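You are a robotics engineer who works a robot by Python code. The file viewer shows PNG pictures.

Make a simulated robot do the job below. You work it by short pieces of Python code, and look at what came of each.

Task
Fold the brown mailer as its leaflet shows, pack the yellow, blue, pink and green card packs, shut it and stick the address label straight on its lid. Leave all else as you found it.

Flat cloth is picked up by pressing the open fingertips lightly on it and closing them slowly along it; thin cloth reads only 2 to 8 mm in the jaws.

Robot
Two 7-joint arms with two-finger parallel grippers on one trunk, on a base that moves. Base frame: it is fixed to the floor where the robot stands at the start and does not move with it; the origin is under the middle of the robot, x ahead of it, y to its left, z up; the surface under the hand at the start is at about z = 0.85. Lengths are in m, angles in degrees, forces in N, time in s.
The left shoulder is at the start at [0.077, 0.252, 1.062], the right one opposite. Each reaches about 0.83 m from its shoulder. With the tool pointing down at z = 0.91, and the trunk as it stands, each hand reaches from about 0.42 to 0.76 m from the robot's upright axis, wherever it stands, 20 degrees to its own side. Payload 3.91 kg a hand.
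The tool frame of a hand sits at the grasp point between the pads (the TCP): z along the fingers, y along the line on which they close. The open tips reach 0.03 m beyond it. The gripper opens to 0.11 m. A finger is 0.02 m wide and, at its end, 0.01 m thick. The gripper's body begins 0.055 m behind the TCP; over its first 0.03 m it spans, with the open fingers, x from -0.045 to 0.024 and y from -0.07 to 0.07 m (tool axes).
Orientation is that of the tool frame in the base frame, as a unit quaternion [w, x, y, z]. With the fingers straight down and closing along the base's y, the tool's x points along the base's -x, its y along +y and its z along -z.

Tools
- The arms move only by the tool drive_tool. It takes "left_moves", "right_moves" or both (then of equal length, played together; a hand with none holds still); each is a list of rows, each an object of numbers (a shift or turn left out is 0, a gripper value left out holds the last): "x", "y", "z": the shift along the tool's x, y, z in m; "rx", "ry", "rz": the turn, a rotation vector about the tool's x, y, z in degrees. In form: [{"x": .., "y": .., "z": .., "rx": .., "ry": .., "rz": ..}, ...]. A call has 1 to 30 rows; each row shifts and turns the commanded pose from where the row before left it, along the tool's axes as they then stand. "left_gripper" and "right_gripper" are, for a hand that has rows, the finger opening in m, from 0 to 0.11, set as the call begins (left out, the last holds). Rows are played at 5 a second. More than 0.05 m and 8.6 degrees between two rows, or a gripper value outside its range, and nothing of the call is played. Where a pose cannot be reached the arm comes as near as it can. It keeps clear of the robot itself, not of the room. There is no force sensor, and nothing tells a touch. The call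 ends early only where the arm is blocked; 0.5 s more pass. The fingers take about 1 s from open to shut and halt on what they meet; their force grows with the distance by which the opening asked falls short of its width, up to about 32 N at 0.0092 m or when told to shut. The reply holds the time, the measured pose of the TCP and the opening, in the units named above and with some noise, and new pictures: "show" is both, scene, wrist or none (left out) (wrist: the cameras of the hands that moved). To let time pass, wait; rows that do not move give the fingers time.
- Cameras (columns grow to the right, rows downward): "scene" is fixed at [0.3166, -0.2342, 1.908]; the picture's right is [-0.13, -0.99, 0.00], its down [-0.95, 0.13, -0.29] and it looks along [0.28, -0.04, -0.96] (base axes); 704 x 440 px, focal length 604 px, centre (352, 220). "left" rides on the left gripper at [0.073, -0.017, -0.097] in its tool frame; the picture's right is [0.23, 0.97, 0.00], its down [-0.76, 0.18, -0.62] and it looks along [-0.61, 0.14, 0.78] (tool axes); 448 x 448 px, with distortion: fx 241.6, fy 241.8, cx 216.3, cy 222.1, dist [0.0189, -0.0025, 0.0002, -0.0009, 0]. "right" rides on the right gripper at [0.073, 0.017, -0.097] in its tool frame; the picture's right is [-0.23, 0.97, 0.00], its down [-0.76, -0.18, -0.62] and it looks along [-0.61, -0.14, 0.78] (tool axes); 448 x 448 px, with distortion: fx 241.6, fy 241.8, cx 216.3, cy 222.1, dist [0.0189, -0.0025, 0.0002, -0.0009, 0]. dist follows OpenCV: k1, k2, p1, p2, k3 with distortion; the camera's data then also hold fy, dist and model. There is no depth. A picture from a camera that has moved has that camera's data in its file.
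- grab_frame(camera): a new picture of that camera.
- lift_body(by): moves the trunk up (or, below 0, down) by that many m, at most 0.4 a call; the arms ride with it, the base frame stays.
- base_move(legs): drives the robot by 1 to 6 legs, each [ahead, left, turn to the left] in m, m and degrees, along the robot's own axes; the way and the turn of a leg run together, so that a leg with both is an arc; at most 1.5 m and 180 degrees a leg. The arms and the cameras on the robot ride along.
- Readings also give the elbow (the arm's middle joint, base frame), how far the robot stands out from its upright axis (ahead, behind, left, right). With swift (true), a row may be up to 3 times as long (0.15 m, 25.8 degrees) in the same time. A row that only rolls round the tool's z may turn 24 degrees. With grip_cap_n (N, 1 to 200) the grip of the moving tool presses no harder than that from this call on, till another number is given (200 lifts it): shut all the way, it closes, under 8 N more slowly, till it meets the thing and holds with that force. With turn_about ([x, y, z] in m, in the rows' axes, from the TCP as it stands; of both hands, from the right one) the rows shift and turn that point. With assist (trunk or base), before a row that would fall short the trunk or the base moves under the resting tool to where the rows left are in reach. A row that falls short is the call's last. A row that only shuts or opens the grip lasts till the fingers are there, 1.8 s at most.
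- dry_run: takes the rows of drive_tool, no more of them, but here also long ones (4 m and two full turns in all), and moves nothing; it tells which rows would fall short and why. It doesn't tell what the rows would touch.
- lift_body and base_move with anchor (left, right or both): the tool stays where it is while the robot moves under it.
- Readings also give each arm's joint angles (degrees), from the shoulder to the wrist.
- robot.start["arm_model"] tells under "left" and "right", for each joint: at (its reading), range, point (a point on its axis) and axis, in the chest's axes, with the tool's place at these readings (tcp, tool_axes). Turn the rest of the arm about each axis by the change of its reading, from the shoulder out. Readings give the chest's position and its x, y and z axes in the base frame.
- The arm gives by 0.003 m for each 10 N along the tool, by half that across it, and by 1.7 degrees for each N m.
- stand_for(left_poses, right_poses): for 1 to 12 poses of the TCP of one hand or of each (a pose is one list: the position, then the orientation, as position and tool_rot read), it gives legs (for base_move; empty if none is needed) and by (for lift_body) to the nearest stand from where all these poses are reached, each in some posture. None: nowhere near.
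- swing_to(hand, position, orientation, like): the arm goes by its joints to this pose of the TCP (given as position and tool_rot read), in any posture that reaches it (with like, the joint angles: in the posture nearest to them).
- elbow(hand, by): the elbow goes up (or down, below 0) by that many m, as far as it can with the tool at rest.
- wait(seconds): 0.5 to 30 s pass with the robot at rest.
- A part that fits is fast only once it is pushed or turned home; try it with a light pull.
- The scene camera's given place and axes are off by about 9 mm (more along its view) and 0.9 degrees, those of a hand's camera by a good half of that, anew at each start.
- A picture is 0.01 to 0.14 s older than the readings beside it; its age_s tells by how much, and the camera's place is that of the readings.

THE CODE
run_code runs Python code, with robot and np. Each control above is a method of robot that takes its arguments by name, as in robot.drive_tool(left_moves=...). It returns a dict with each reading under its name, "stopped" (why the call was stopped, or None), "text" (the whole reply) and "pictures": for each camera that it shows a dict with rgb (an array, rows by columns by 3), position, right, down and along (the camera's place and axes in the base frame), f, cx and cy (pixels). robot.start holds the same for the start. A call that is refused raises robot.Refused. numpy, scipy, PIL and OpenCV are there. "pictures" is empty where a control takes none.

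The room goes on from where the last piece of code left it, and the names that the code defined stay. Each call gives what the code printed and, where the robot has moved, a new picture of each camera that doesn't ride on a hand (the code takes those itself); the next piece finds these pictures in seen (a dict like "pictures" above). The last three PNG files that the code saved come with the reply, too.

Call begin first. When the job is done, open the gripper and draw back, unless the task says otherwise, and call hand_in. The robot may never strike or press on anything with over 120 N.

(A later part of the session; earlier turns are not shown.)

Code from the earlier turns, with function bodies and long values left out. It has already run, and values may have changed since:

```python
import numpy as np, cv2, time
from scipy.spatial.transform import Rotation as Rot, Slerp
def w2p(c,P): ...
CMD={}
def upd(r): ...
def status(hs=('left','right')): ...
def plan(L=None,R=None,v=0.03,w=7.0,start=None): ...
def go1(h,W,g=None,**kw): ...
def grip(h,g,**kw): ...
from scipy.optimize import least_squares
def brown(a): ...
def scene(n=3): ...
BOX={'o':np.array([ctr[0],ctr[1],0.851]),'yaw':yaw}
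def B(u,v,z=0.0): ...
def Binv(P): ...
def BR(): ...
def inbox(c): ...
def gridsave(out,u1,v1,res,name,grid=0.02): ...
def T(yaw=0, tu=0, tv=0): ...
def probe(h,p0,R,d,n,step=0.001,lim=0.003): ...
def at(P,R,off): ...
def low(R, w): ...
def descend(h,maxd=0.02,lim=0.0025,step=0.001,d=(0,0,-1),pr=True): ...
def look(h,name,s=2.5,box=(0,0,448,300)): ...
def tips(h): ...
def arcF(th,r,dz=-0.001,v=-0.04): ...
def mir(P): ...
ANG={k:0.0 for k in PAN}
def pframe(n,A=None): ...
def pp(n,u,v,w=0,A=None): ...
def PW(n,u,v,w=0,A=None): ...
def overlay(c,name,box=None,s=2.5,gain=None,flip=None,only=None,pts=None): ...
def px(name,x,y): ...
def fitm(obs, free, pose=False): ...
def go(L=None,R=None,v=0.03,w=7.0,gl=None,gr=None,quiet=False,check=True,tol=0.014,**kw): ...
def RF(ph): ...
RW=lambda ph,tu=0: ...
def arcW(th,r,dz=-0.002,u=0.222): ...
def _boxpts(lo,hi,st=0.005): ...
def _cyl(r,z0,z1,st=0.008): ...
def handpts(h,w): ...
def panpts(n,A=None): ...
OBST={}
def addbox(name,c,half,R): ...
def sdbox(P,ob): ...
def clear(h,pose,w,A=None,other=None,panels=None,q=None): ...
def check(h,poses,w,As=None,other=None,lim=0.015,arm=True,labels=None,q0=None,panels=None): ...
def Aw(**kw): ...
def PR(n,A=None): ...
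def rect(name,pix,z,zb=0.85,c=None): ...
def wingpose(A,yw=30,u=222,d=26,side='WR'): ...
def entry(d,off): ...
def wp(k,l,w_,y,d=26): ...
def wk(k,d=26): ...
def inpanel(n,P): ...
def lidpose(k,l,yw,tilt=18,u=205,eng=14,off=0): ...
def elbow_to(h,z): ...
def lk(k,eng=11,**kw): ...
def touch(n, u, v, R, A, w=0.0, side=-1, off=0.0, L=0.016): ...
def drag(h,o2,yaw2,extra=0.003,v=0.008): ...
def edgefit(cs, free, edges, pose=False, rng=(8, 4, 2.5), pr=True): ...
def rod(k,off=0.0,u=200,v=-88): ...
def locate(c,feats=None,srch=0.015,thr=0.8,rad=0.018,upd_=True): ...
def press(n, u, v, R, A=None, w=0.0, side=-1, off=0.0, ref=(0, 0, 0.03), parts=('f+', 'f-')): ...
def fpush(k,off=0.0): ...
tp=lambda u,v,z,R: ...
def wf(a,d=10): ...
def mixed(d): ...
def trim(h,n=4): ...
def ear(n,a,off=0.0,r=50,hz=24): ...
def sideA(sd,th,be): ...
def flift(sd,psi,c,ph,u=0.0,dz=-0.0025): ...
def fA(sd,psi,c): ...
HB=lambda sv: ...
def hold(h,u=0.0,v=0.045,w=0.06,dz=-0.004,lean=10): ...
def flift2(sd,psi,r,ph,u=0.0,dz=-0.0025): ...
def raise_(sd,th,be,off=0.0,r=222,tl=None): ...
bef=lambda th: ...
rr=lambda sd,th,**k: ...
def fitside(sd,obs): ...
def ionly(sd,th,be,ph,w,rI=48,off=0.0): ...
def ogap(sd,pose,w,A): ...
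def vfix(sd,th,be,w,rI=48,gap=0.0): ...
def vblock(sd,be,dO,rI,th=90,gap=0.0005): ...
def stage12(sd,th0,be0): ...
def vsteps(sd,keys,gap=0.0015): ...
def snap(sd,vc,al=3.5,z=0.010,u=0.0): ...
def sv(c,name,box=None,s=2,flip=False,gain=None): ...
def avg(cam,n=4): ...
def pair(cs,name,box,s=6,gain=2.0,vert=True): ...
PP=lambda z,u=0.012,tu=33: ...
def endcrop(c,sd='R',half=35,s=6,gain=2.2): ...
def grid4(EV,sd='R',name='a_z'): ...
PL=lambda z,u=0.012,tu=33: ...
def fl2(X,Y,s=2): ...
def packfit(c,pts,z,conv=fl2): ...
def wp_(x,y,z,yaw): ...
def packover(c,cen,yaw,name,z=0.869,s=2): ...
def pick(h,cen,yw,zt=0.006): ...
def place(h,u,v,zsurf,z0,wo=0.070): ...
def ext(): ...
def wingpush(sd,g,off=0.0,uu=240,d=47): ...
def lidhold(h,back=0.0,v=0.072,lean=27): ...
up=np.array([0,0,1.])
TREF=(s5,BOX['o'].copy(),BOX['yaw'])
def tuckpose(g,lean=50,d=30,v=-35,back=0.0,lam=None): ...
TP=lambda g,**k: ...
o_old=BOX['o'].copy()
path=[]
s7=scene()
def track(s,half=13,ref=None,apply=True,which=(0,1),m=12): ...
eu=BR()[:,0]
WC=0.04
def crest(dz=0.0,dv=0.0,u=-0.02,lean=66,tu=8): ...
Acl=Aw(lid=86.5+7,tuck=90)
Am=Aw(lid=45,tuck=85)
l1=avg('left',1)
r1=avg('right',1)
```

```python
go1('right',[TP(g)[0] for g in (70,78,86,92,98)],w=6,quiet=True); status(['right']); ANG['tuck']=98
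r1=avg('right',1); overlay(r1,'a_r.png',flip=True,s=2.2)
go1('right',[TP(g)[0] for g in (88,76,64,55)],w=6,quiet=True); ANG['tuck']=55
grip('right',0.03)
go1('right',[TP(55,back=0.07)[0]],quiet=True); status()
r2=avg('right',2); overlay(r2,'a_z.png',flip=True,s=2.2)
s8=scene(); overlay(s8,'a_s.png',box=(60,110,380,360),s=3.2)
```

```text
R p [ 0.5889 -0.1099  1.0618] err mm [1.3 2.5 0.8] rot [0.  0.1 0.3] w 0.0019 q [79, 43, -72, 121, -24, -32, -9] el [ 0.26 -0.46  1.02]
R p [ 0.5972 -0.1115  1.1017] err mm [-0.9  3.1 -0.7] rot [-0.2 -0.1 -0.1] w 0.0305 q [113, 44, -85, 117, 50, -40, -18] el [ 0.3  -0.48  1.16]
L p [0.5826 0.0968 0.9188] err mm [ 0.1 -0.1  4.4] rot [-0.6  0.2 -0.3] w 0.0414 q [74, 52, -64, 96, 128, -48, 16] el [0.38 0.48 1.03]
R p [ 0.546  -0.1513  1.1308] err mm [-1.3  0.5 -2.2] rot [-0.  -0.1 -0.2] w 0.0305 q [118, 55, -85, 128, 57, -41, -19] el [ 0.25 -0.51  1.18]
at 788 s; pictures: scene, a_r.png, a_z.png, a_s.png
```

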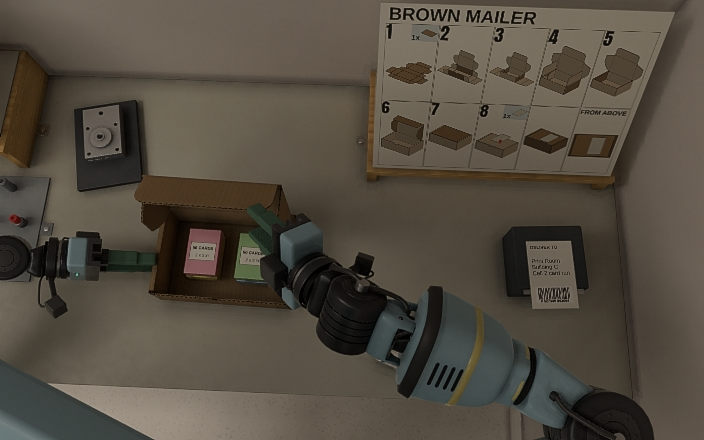

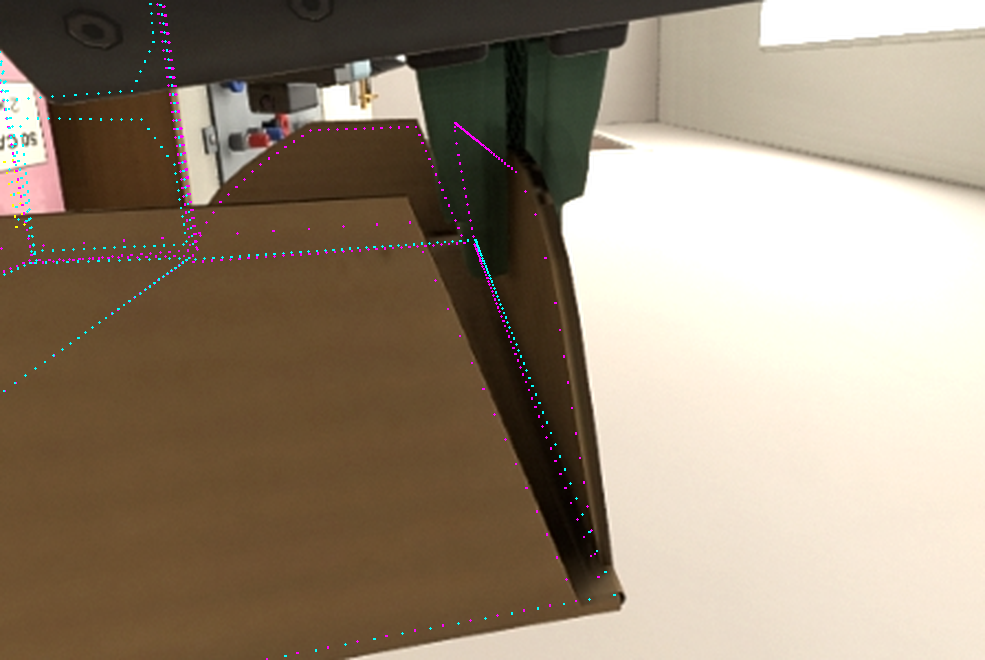

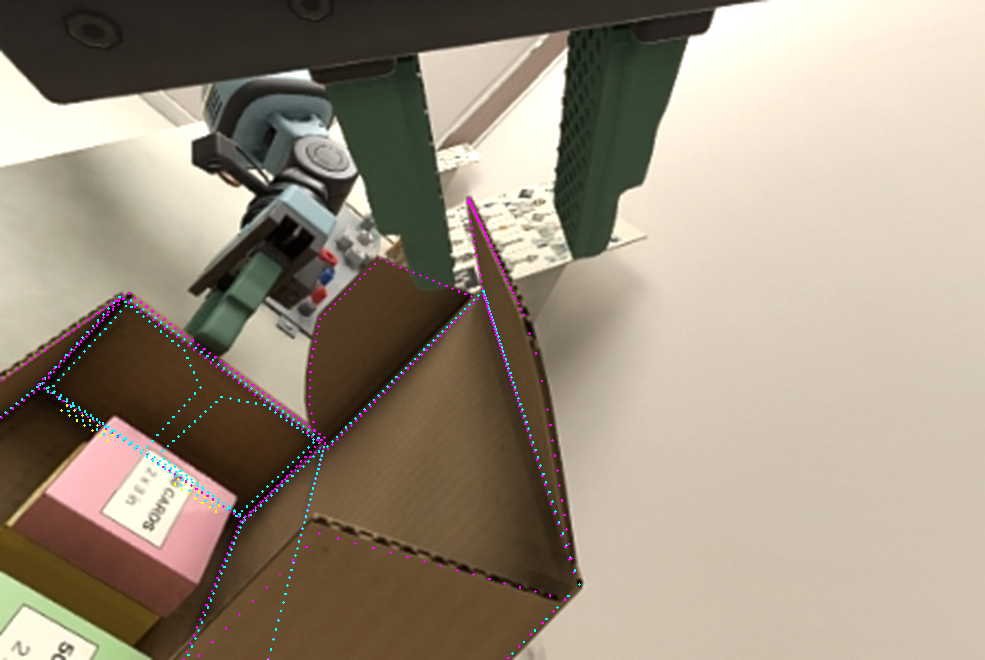

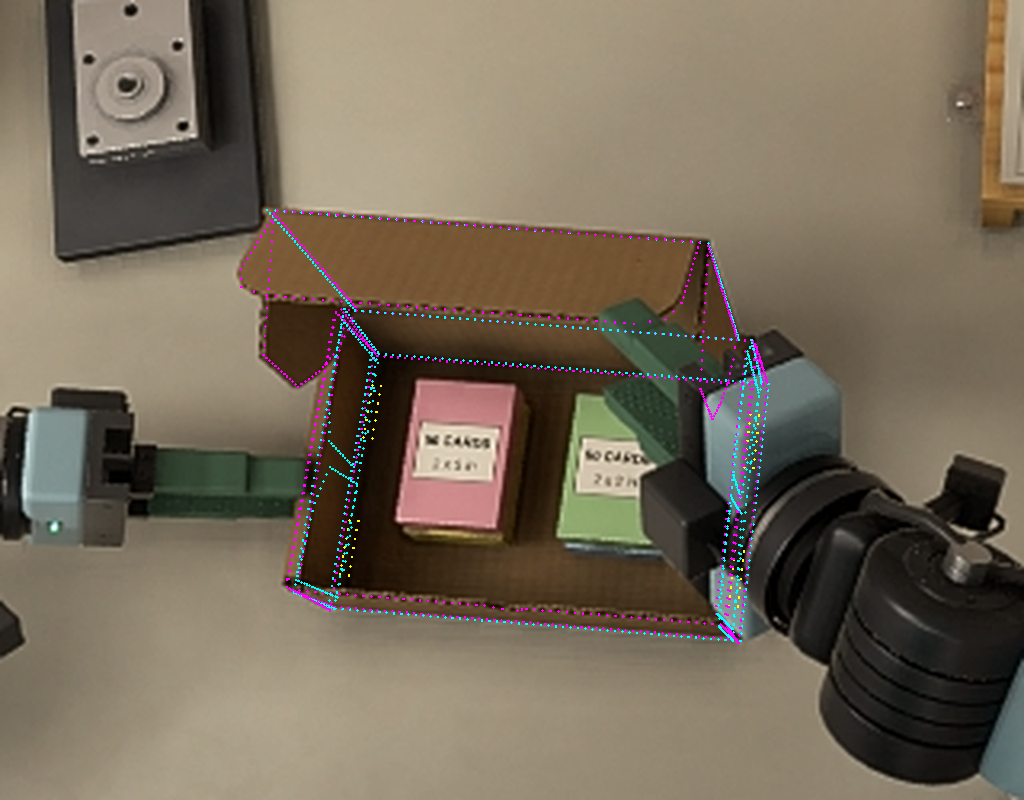

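```python
ANG['tuck']=54
WK=0.072
def closepose(lam,g,off=0.0,w=WK,d0=45,lean=0,v=0.0,tilt=None):
    A=Aw(lid=lam+90-ANG['K'],tuck=g); psi=lam+g
    if tilt is None: tilt=np.interp(psi,[53,72,93,113,132,149,161,171],[0,0,5,12,20,28,33,35])
    R=T(90,tilt,lean); N=-PR('tuck',A)[:,2]
    if psi-90<tilt: ref=(0,w/2+0.009,0.03); d=d0+9
    else: ref=(0,w/2,0.03); d=d0
    return at(PW('tuck',291+d,v*1000,0,A)+N*(0.0012+off),R,ref),A
CK=[(-1,54),(5,56.5),(12,60),(18,64),(24,69),(29,74),(34,79),(38.5,84),(43,89),(47,93.5),(51,98),(54,101),(57,104),(62,104.5),(67,103),(70,101)]
S=[closepose(-1,54,off=0.03)]+[closepose(*k) for k in CK]
check('right',[s[0] for s in S],WK,As=[s[1] for s in S],other=(CMD['left'],WC),lim=0.02)
for k,s in zip(CK,S[1:]): print(k,np.round(Binv(PW('tuck',358,0,0,s[1]))*1000,1),end='; ')
```

```text
0 q [ 132  -19  -98    8  106 -105  -60] m4 IK FAIL 
1 q [ 131  -23 -147    2  154 -105  -63] m0 IK FAIL f+/tuck:0
2 q [ 130  -23 -147    2  154 -106  -62] m0 IK FAIL f+/tuck:0
3 q [ 129  -23 -147    2  155 -107  -62] m0 IK FAIL f+/tuck:0
4 q [ 129  -23 -147    2  155 -107  -62] m0 IK FAIL f+/tuck:0
5 q [ 128  -23 -147    2  154 -105  -62] m0 IK FAIL f+/tuck:0
6 q [ 127  -23 -147    2  153 -103  -63] m0 IK FAIL f+/tuck:0
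7 q [ 126  -23 -147    2  152 -101  -63] m0 IK FAIL f+/tuck:0
8 q [ 125  -23 -147    2  151  -99  -63] m0 IK FAIL f+/tuck:0
9 q [ 123  -23 -147    2  149  -96  -63] m0 IK FAIL f+/tuck:0
10 q [ 122  -23 -147    2  148  -93  -63] m0 IK FAIL f+/tuck:0
11 q [ 121  -23 -147    2  146  -89  -63] m0 IK FAIL f+/tuck:0
12 q [ 120  -23 -147    2  145  -87  -63] m0 IK FAIL f+/tuck:0
13 q [ 119  -23 -147    2  144  -85  -63] m0 IK FAIL f+/tuck:0
14 q [ 117  -23 -147    2  143  -83  -63] m0 IK FAIL f+/tuck:0 f-/lid:19 f+/F:20
15 q [ 115  -23 -147    2  142  -81  -62] m0 IK FAIL f+/tuck:0 f+/F:8 f-/lid:16
16 q [ 114  -23 -147    2  141  -80  -62] m0 IK FAIL f+/tuck:0 f+/F:2 f-/lid:14
(-1, 54) [ 27.4   0.  258.5]; (5, 56.5) [  7.    0.  249.6]; (12, 60) [-15.3  -0.  235.7]; (18, 64) [-32.6  -0.  220.4]; (24, 69) [-47.3  -0.  202.2]; (29, 74) [-56.9   0.  185. ]; (34, 79) [-64.1  -0.  167.3]; (38.5, 84) [-68.   -0.  150.8]; (43, 89) [-69.9  -0.  134.5]; (47, 93.5) [-69.9   0.  120.5]; (51, 98) [-68.4   0.  107.2]; (54, 101) [-66.8  -0.   97.9]; (57, 104) [-64.6   0.   89. ]; (62, 104.5) [-64.8   0.   76.4]; (67, 103) [-66.2  -0.   64.1]; (70, 101) [-67.8  -0.   56.9];
at 788 s; pictures: none, as the robot has not moved
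```

```python
def closepose(lam,g,off=0.0,w=WK,d0=45,v=-0.012):
    A=Aw(lid=lam+90-ANG['K'],tuck=g); psi=lam+g
    tilt=np.interp(psi,[53,72,93,113,132,149,161,171],[12,12,13,17,23,29,33,35])
    lean=np.interp(psi,[53,113,161],[24,18,12])
    R=T(90,tilt,lean); N=-PR('tuck',A)[:,2]
    if np.dot(R[:,1],N)<0: ref=(0.009,w/2+0.009,0.03); d=d0+9
    else: ref=(0.009,w/2,0.03); d=d0
    return at(PW('tuck',291+d,v*1000,0,A)+N*(0.0012+off),R,ref),A
S=[closepose(-1,54,off=0.03)]+[closepose(*k) for k in CK]
check('right',[s[0] for s in S],WK,As=[s[1] for s in S],other=(CMD['left'],WC),lim=0.02,q0=np.array([118,31,-81,83,107,-79,-35.]))
print([np.round(np.linalg.norm(S[i+1][0][0]-S[i][0][0])*1000,1) for i in range(len(S)-1)])
```

```text
0 q [127  16 -82  67 101 -80 -32] m35 
1 q [126  19 -83  75  99 -77 -27] m38 f+/tuck:0
2 q [126  21 -83  81  98 -76 -23] m38 f+/tuck:0
3 q [126  23 -84  87  97 -76 -19] m39 f+/tuck:0
4 q [125  24 -85  93  95 -75 -15] m39 f+/tuck:0
5 q [125  25 -87  97  93 -74 -11] m40 f+/tuck:0
6 q [125  25 -88 101  89 -73  -7] m41 f+/tuck:0
7 q [125  25 -90 105  85 -72  -2] m38 f+/tuck:0
8 q [125  25 -92 109  81 -72   2] m35 f+/tuck:0
9 q [125  25 -94 112  76 -72   7] m32 f+/tuck:0
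10 q [125  24 -96 114  71 -73  11] m29 f+/tuck:0
11 q [125  23 -98 116  66 -74  15] m28 f+/tuck:0
12 q [124  22 -99 117  63 -75  17] m26 f+/tuck:0 f-/lid:20
13 q [ 124   21 -101  118   60  -76   20] m26 f+/tuck:0 f-/lid:20
14 q [ 123   21 -102  119   56  -76   22] m25 f+/tuck:0 f-/lid:18 f+/F:20
15 q [ 122   20 -103  120   54  -76   24] m24 f+/tuck:0 f+/F:8 f-/lid:15
16 q [ 121   20 -104  120   52  -77   25] m24 f+/tuck:0 f+/F:2 f-/lid:13
[np.float64(30.0), np.float64(20.8), np.float64(24.4), np.float64(21.4), np.float64(21.6), np.float64(17.9), np.float64(16.6), np.float64(14.5), np.float64(13.8), np.float64(11.8), np.float64(11.2), np.float64(8.0), np.float64(7.8), np.float64(12.3), np.float64(12.3), np.float64(7.5)]
at 788 s; pictures: none, as the robot has not moved
```

```python
p,R=CMD['right']; P0=closepose(-1,54,off=0.03)[0]
via=[(p+up*0.045-eu*0.01,R),(P0[0]+up*0.025-eu*0.03,P0[1]),P0]
pl_=plan(None,via,v=0.02,w=8)['right']
check('right',pl_[::2],WK,lim=0.025)
go1('right',via,g=WK,quiet=True,w=7); trim('right',2)
go1('right',[closepose(-1,54,off=0.004)[0]],v=0.01,quiet=True); status(['right'])
r1=avg('right',2); overlay(r1,'a_r.png',flip=True,s=2.2)
```

```text
0 q [120  55 -84 127  61 -42 -20] m16 
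1 q [124  55 -83 127  66 -44 -22] m16 
2 q [130  44 -84 114  82 -55 -22] m30 
3 q [132  32 -86  96  95 -66 -24] m37 
4 q [134  19 -87  74 107 -78 -27] m36 
5 q [131  17 -88  67 106 -76 -32] m38 
trim right [-1.6  2.4 -0.5] [0.02 0.16 0.04]
R p [ 0.6495 -0.0903  1.1421] err mm [ 0.1 -1.3 -1.7] rot [0.  0.2 0.1] w 0.0724 q [127, 19, -86, 74, 102, -75, -28] el [ 0.37 -0.36  1.25]
at 793 s; pictures: scene, a_r.png
```

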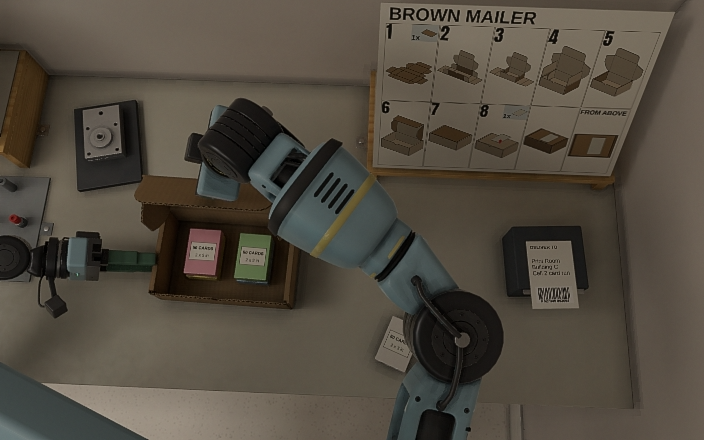

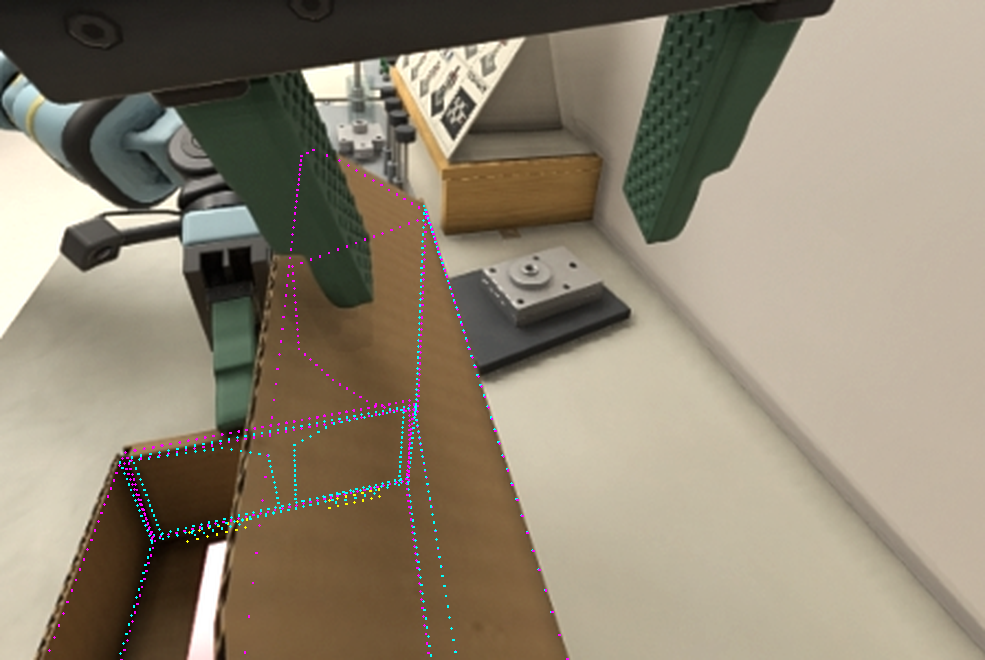

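```python
go1('right',[closepose(*k)[0] for k in CK[:12]],v=0.016,w=6,quiet=True); status()
ANG.update(lid=54+3.5,tuck=101)
r1=avg('right',1); overlay(r1,'a_r.png',flip=True,s=2.2,only=['tuck','lid','F','WR','WL'])
l1=avg('left',1); overlay(l1,'a_l.png',flip=True,s=2.2,only=['tuck','lid','F','WL'])
```

```text
L p [0.5826 0.0968 0.9188] err mm [ 0.1 -0.1  4.4] rot [-0.6  0.1 -0.3] w 0.0414 q [73, 51, -64, 95, 128, -48, 16] el [0.38 0.48 1.03]
R p [ 0.531  -0.0569  1.0147] err mm [-0.4  0.7  1.2] rot [0.4 0.1 0.3] w 0.0729 q [127, 22, -103, 117, 64, -71, 19] el [ 0.37 -0.37  1.24]
at 796 s; pictures: scene, a_r.png, a_l.png
```

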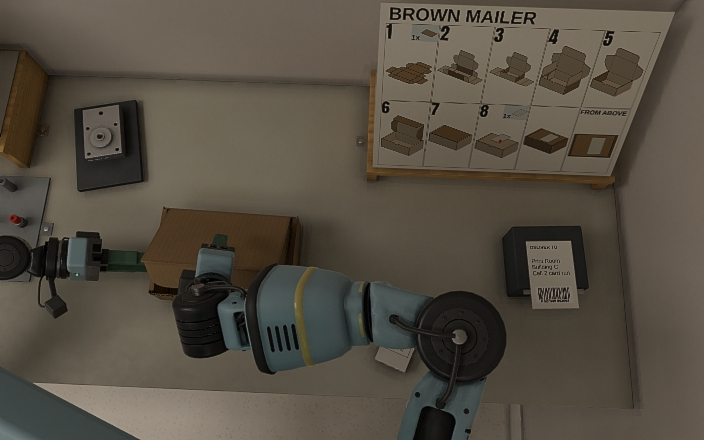

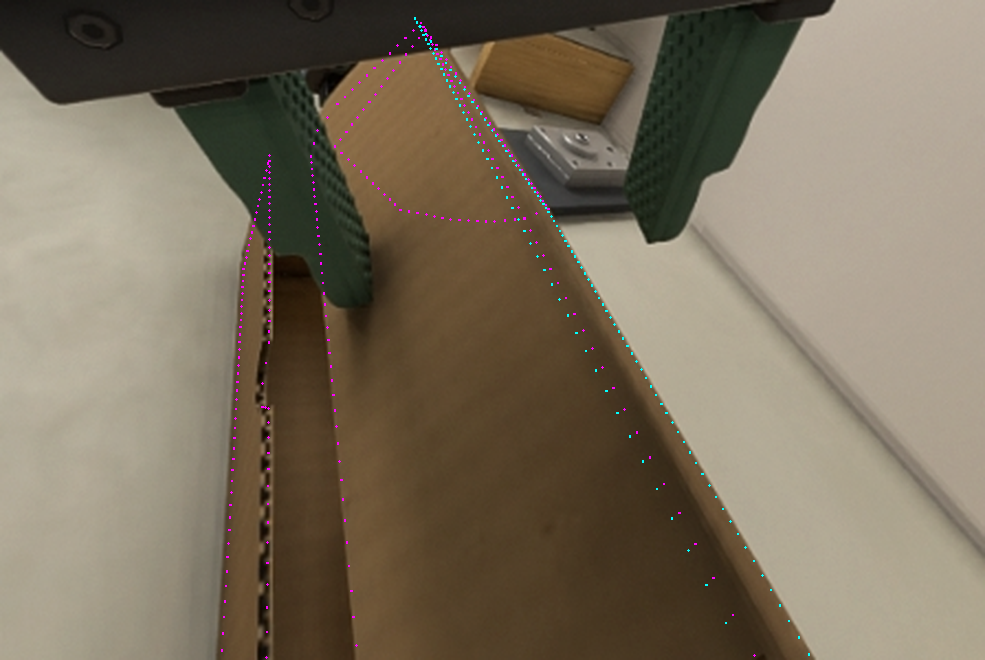

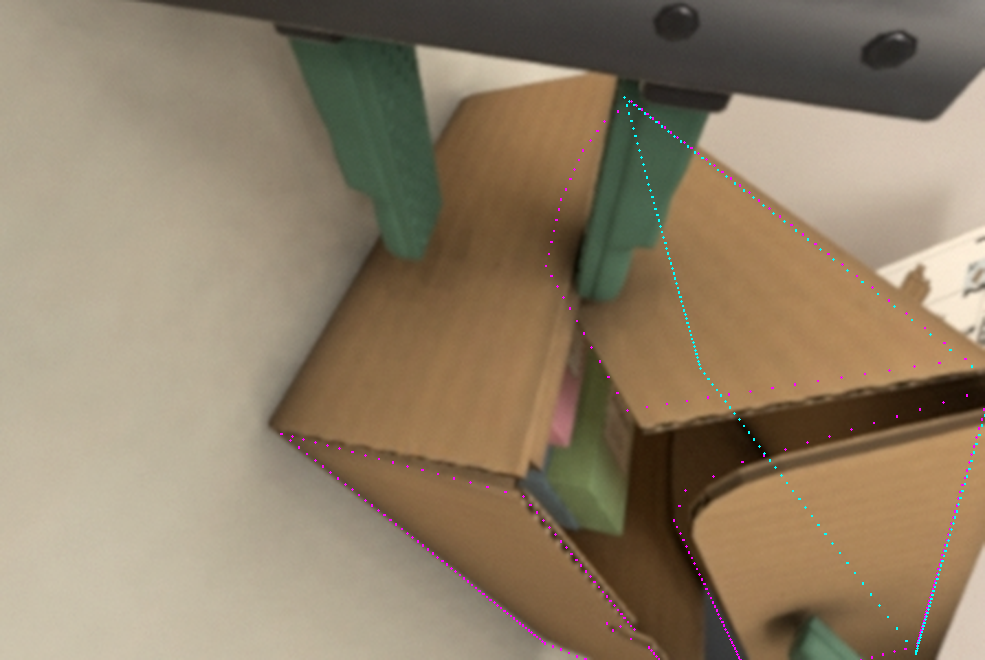

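```python
go1('right',[closepose(*k)[0] for k in [(57,103),(62,103),(67,102),(69.5,100.5)]],v=0.008,w=6,quiet=True); status(); tips('right')
ANG.update(lid=69.5+3.5,tuck=100.5)
r1=avg('right',1); overlay(r1,'a_r.png',flip=True,s=2.2,only=['tuck','lid','F'])
l1=avg('left',1); sv(l1,'a_l',flip=True)
s9=scene(); sv(s9,'a_s',box=(110,170,340,340),s=4.5,gain=1.5)
```

```text
L p [0.5826 0.0968 0.9188] err mm [ 0.1 -0.1  4.4] rot [-0.6  0.1 -0.3] w 0.0414 q [73, 51, -64, 95, 128, -48, 16] el [0.37 0.48 1.03]
R p [ 0.5229 -0.0563  0.9759] err mm [ 1.5 -1.2 -0.3] rot [-0.  -0.2  0. ] w 0.0693 q [123, 19, -107, 119, 53, -74, 26] el [ 0.38 -0.36  1.21]
right tips (box mm) [array([-63. ,  -4.3,  82.4]), array([ -6.2, -12.5, 121.3])]
at 798 s; pictures: scene, a_r.png, a_l.png, a_s.png
```

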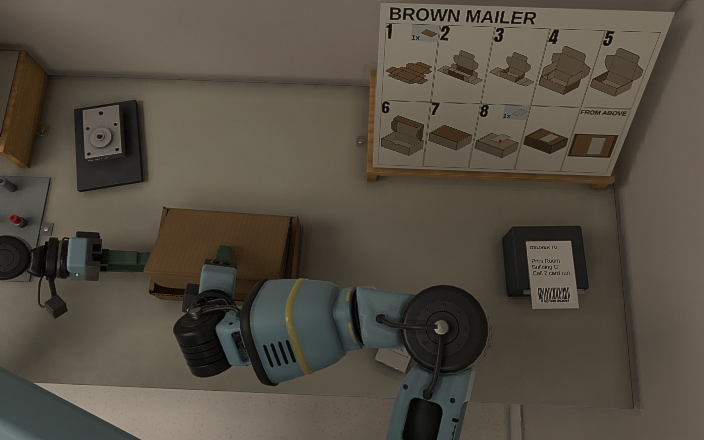

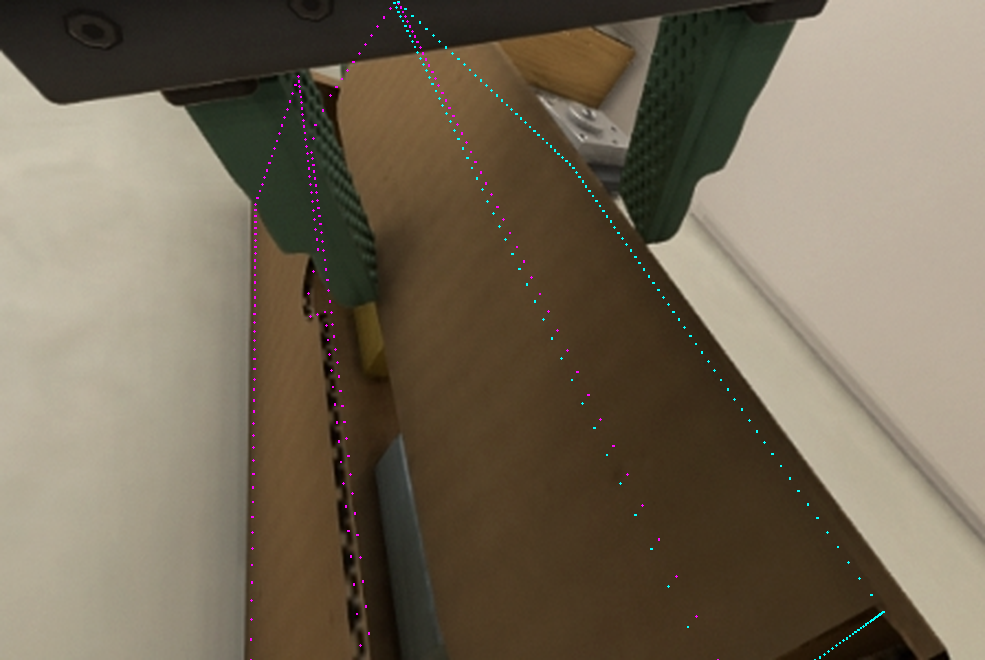

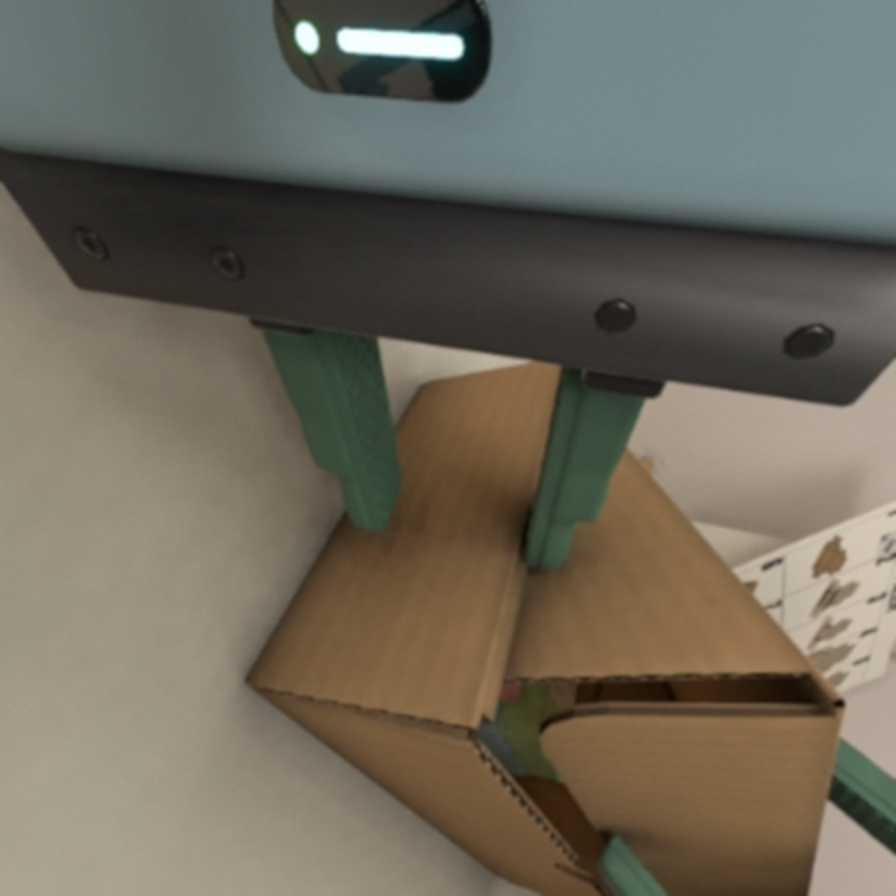

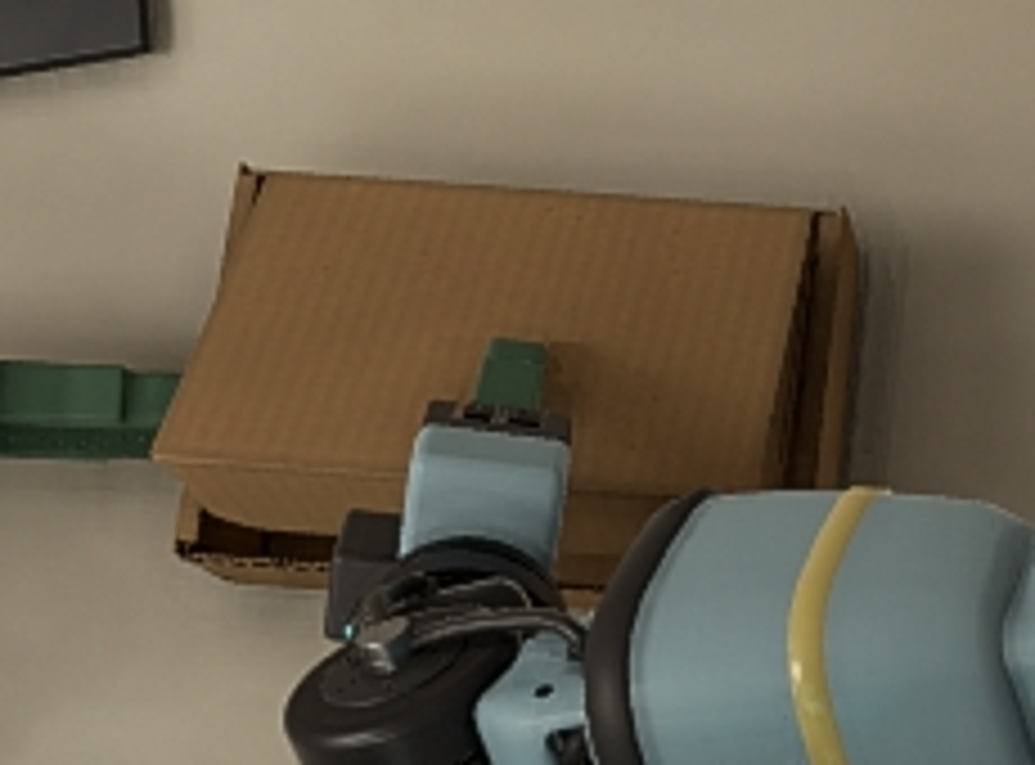

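```python
def f(x):
    A=Aw(lid=x[0]+3.5,tuck=x[1]); r=[]
    r+=list(np.ravel(w2p(l1,PW('lid',291,104.5,0,A)))-fl2(841,703))
    r+=list(np.ravel(w2p(l1,PW('tuck',355,90,0,A)))-fl2(543,730))
    r+=list(np.ravel(w2p(s9,PW('lid',291,104.5,0,A)))-(110+154/4.5-0.5,170+458/4.5-0.5))
    return np.array(r)
s=least_squares(f,[60,100]); print(s.x,np.round(s.fun,1))
ANG.update(lid=s.x[0]+3.5,tuck=s.x[1])
print('tip',np.round(Binv(PW('tuck',358,0,0))*1000,1),'crease',np.round(Binv(PW('tuck',291,0,0))*1000,1))
overlay(r1,'a_r.png',flip=True,s=2.2,only=['tuck','F','WR'])
overlay(l1,'a_l.png',flip=True,s=2.2,only=['tuck','F','WL','lid'])
sv(r1,'a_z',flip=True,gain=1.5)
```

```text
[ 61.0223 105.5878] [ 5.8 12.7 -0.7  0.   0.4 -2.6]
tip [-63.5   0.   78.5] crease [-48.    0.  143.7]
at 798 s; pictures: a_r.png, a_l.png, a_z.png
```

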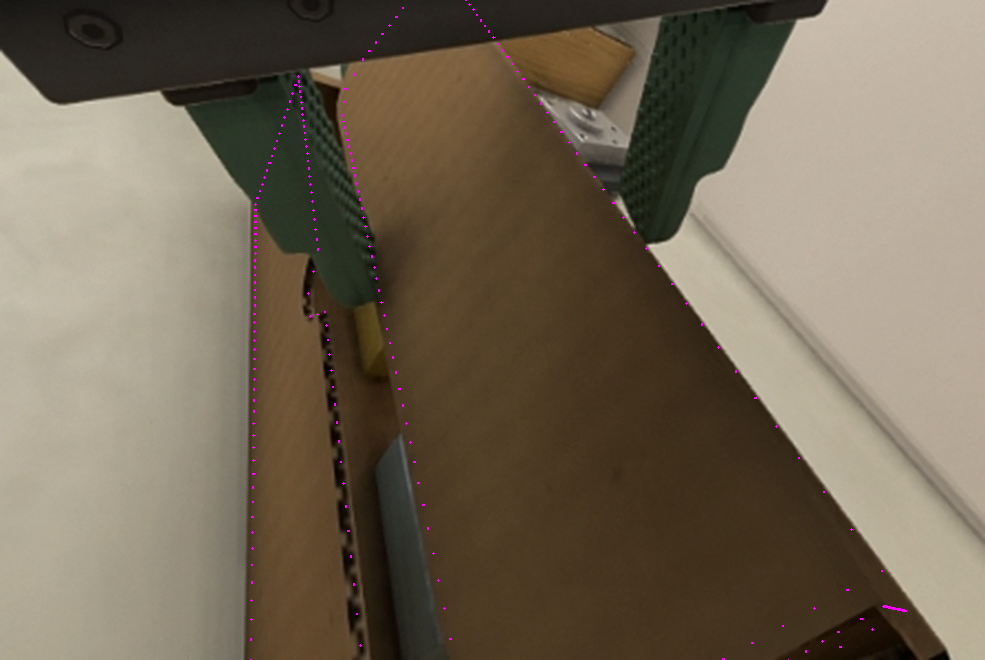

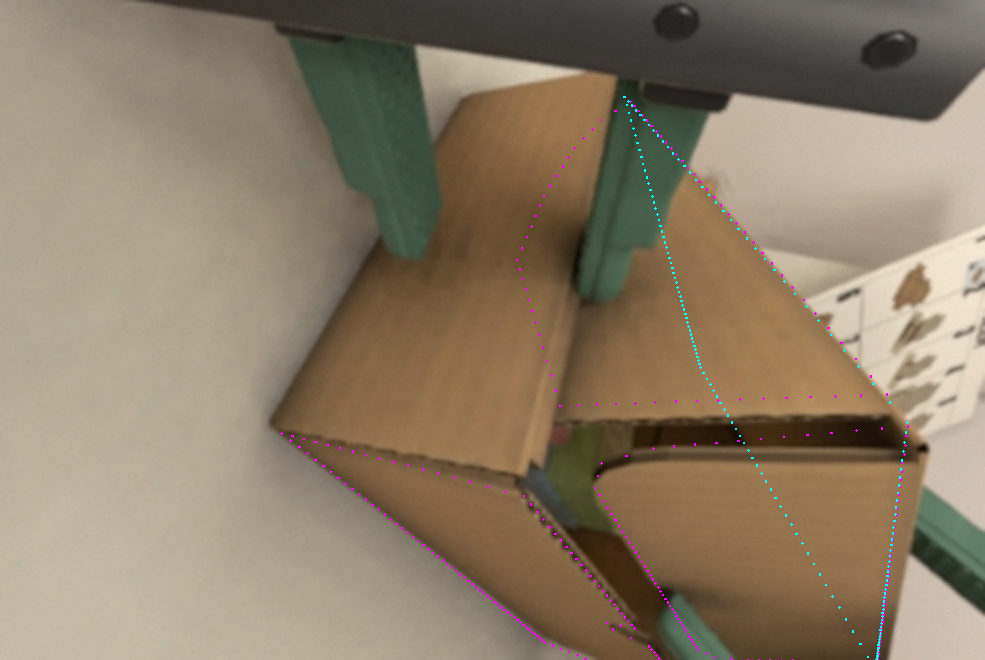

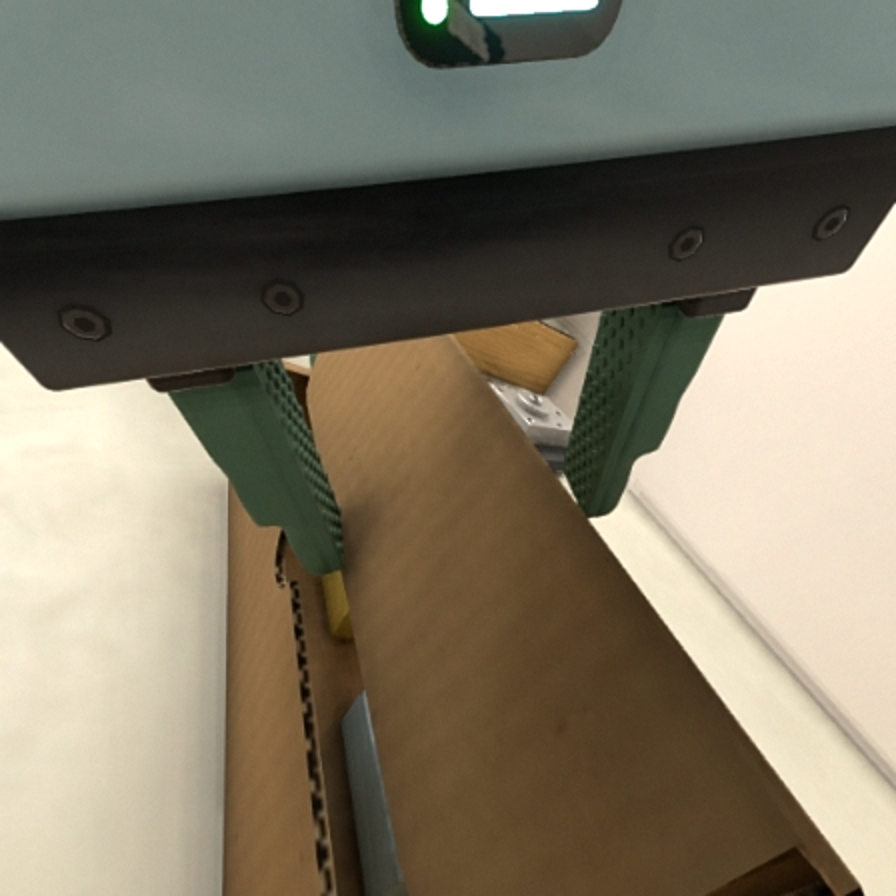

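```python
p,R=CMD['right']; ref=np.array([0.009,WK/2,0.03]); Pn=p+R@ref; print(np.round(Binv(Pn)*1000,1))
def rock(tilt,du=0.0,dz=0.0,lean=12): return at(Pn+eu*du+up*dz,T(90,tilt,lean),ref)
go1('right',[rock(30,-0.001,0.001),rock(25,-0.002,0.002)],w=3,v=0.005,quiet=True); status(); tips('right')
l1=avg('left',1); r1=avg('right',1); sv(l1,'a_l',flip=True); sv(r1,'a_r',flip=True,gain=1.4)
```

```text
[-65.9 -12.   80.2]
L p [0.5826 0.0968 0.9188] err mm [ 0.1 -0.1  4.4] rot [-0.6  0.1 -0.3] w 0.0414 q [73, 51, -65, 95, 128, -48, 15] el [0.37 0.48 1.03]
R p [ 0.5275 -0.0559  0.976 ] err mm [ 0.6 -0.3  0.5] rot [ 0.2 -0.2  0.2] w 0.0705 q [122, 21, -105, 114, 65, -68, 15] el [ 0.37 -0.37  1.22]
right tips (box mm) [array([-66.6,  -3.3,  84.8]), array([ -2.7,  -9.4, 114.1])]
at 800 s; pictures: scene, a_l.png, a_r.png
```

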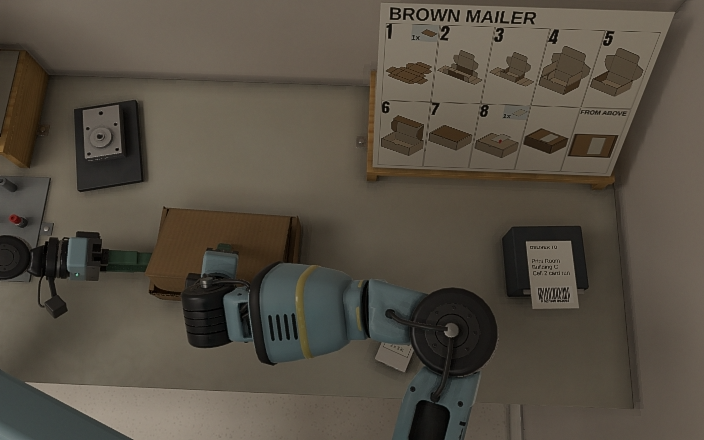

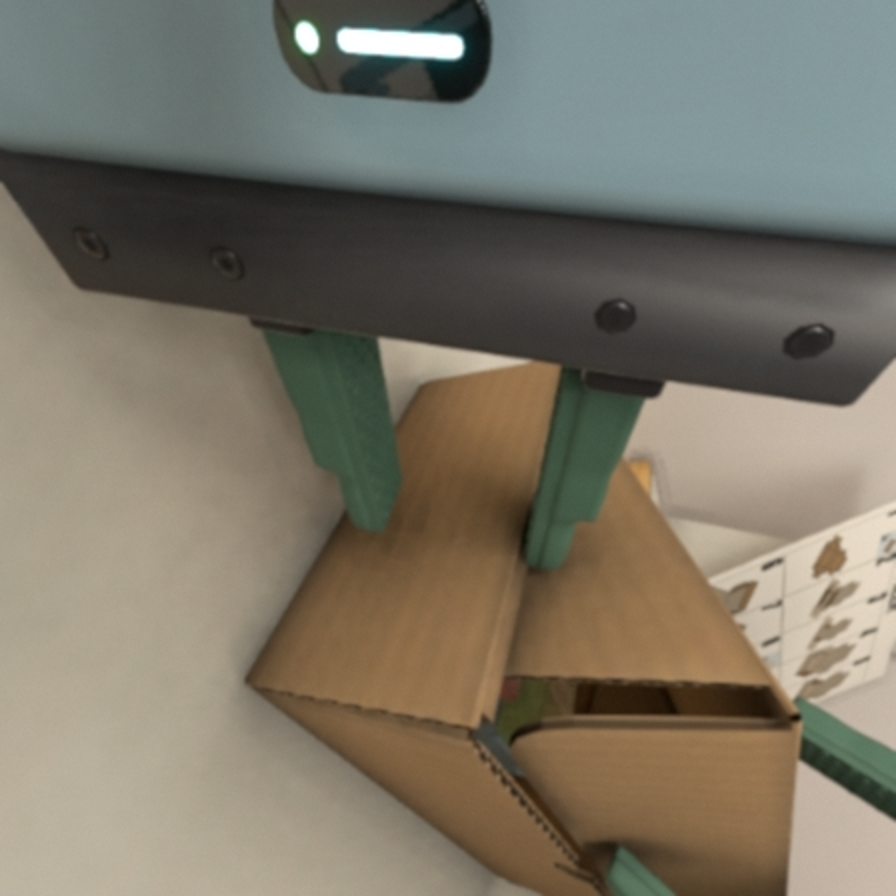

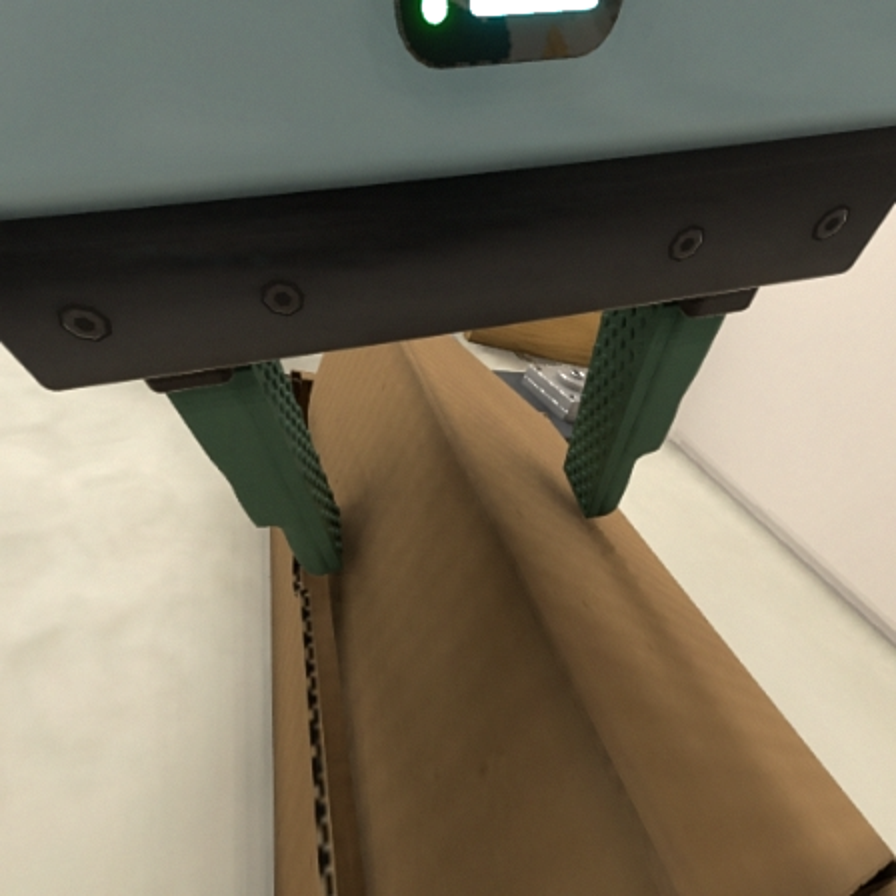

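```python
go1('right',[rock(20,-0.003,0.002),rock(15,-0.004,0.002)],w=3,v=0.005,quiet=True); tips('right')
l1=avg('left',1); sv(l1,'a_z',flip=True)
# move the whole hand towards the robot so the near finger lets the tuck lie against the front wall; far tip follows the lid
p,R=CMD['right']; reff=np.array([0.009,-WK/2,0.03]); Pf=Binv(p+R@reff); print(np.round(Pf*1000,1))
go1('right',[at(B(Pf[0]-0.012,Pf[1],Pf[2]+0.001),T(90,13,12),reff)],v=0.004,quiet=True); tips('right'); status()
l1=avg('left',1); r1=avg('right',1); sv(l1,'a_l',flip=True); sv(r1,'a_r',flip=True,gain=1.4)
```

```text
right tips (box mm) [array([-68.6,  -3.5,  86. ]), array([  1.5,  -7.7, 104.4])]
[ -0.4 -15.9 100.4]
right tips (box mm) [array([-81.2,  -4.4,  88.2]), array([-10.4,  -7.6, 104.6])]
L p [0.5826 0.0968 0.9187] err mm [ 0.1 -0.1  4.3] rot [-0.5  0.2 -0.5] w 0.0414 q [73, 51, -65, 95, 128, -48, 15] el [0.37 0.48 1.03]
R p [ 0.5223 -0.0547  0.975 ] err mm [ 1.3 -0.9  1.1] rot [-0.1 -0.3  0.2] w 0.0727 q [120, 22, -102, 108, 80, -68, 3] el [ 0.37 -0.37  1.21]
at 802 s; pictures: scene, a_z.png, a_l.png, a_r.png
```

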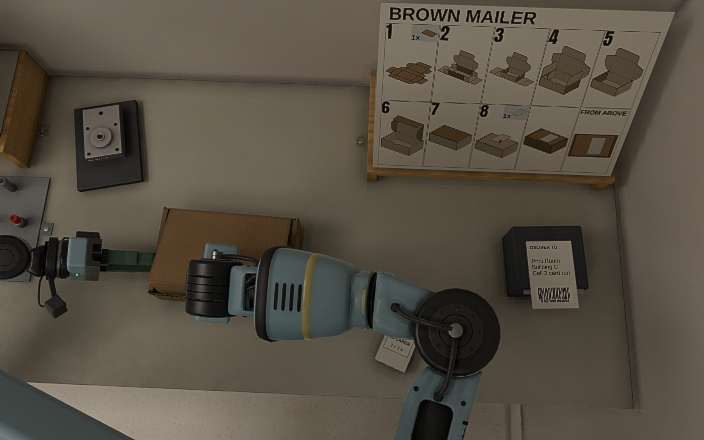

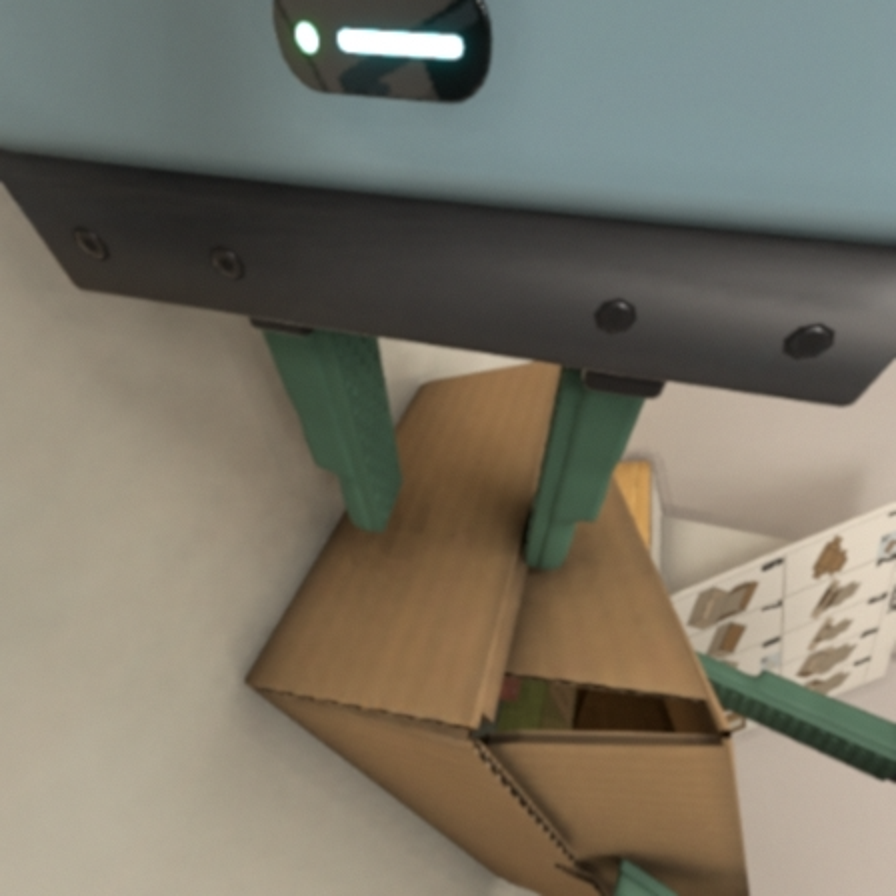

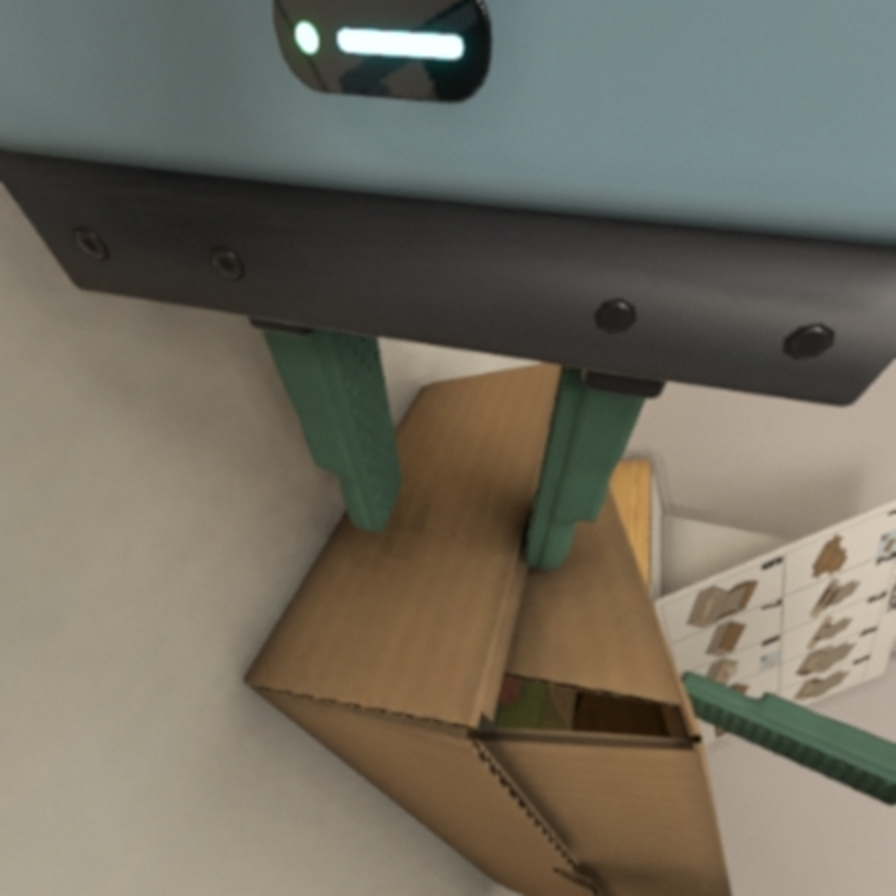

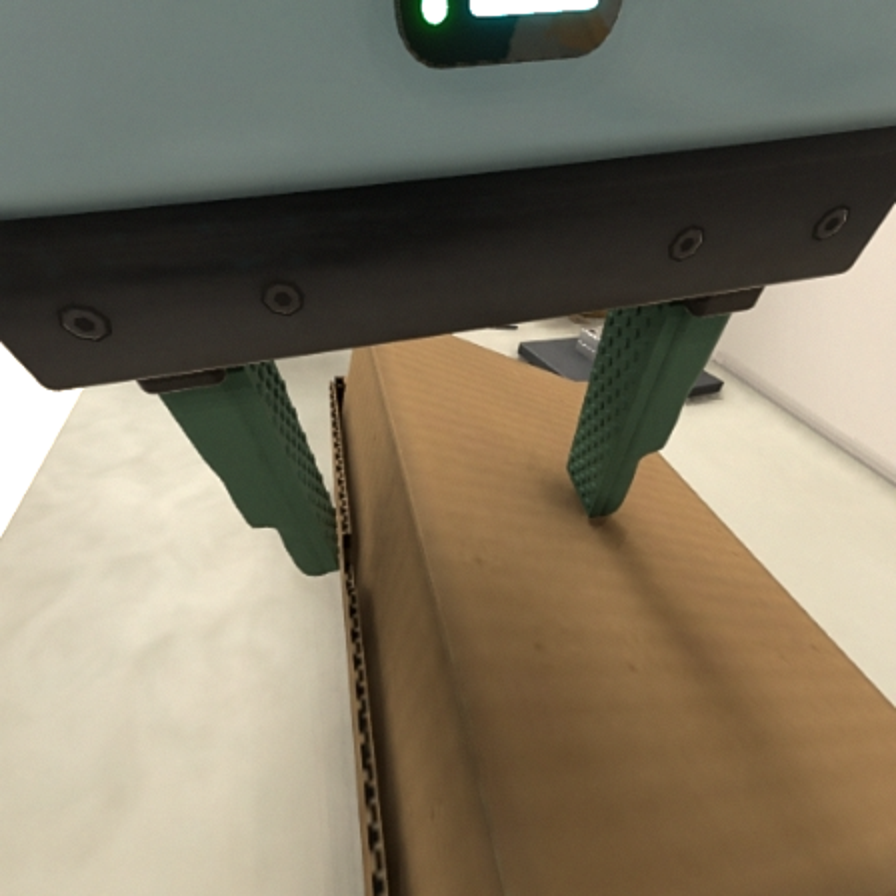

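```python
Rf=T(90,8,10)
fp=lambda u,z,R=Rf: at(B(u,-0.014,z),R,reff)
go1('right',[fp(-0.026,0.101,T(90,10,11)),fp(-0.036,0.092),fp(-0.040,0.082),fp(-0.040,0.0765)],v=0.005,quiet=True); tips('right'); status()
l1=avg('left',1); r1=avg('right',1); sv(l1,'a_l',flip=True); sv(r1,'a_r',flip=True,gain=1.2)
```

```text
right tips (box mm) [array([-109.1,   -3.3,   67.6]), array([-37.6,  -5.2,  77.9])]
L p [0.5825 0.0969 0.9188] err mm [ 0.  -0.   4.4] rot [-0.5  0.2 -0.5] w 0.0414 q [74, 51, -64, 95, 128, -48, 16] el [0.38 0.48 1.03]
R p [ 0.4984 -0.047   0.952 ] err mm [ 2.1 -0.4 -0.4] rot [-0.  -0.3 -0.1] w 0.0723 q [120, 20, -103, 109, 84, -68, 4] el [ 0.38 -0.36  1.2 ]
at 805 s; pictures: scene, a_l.png, a_r.png
```

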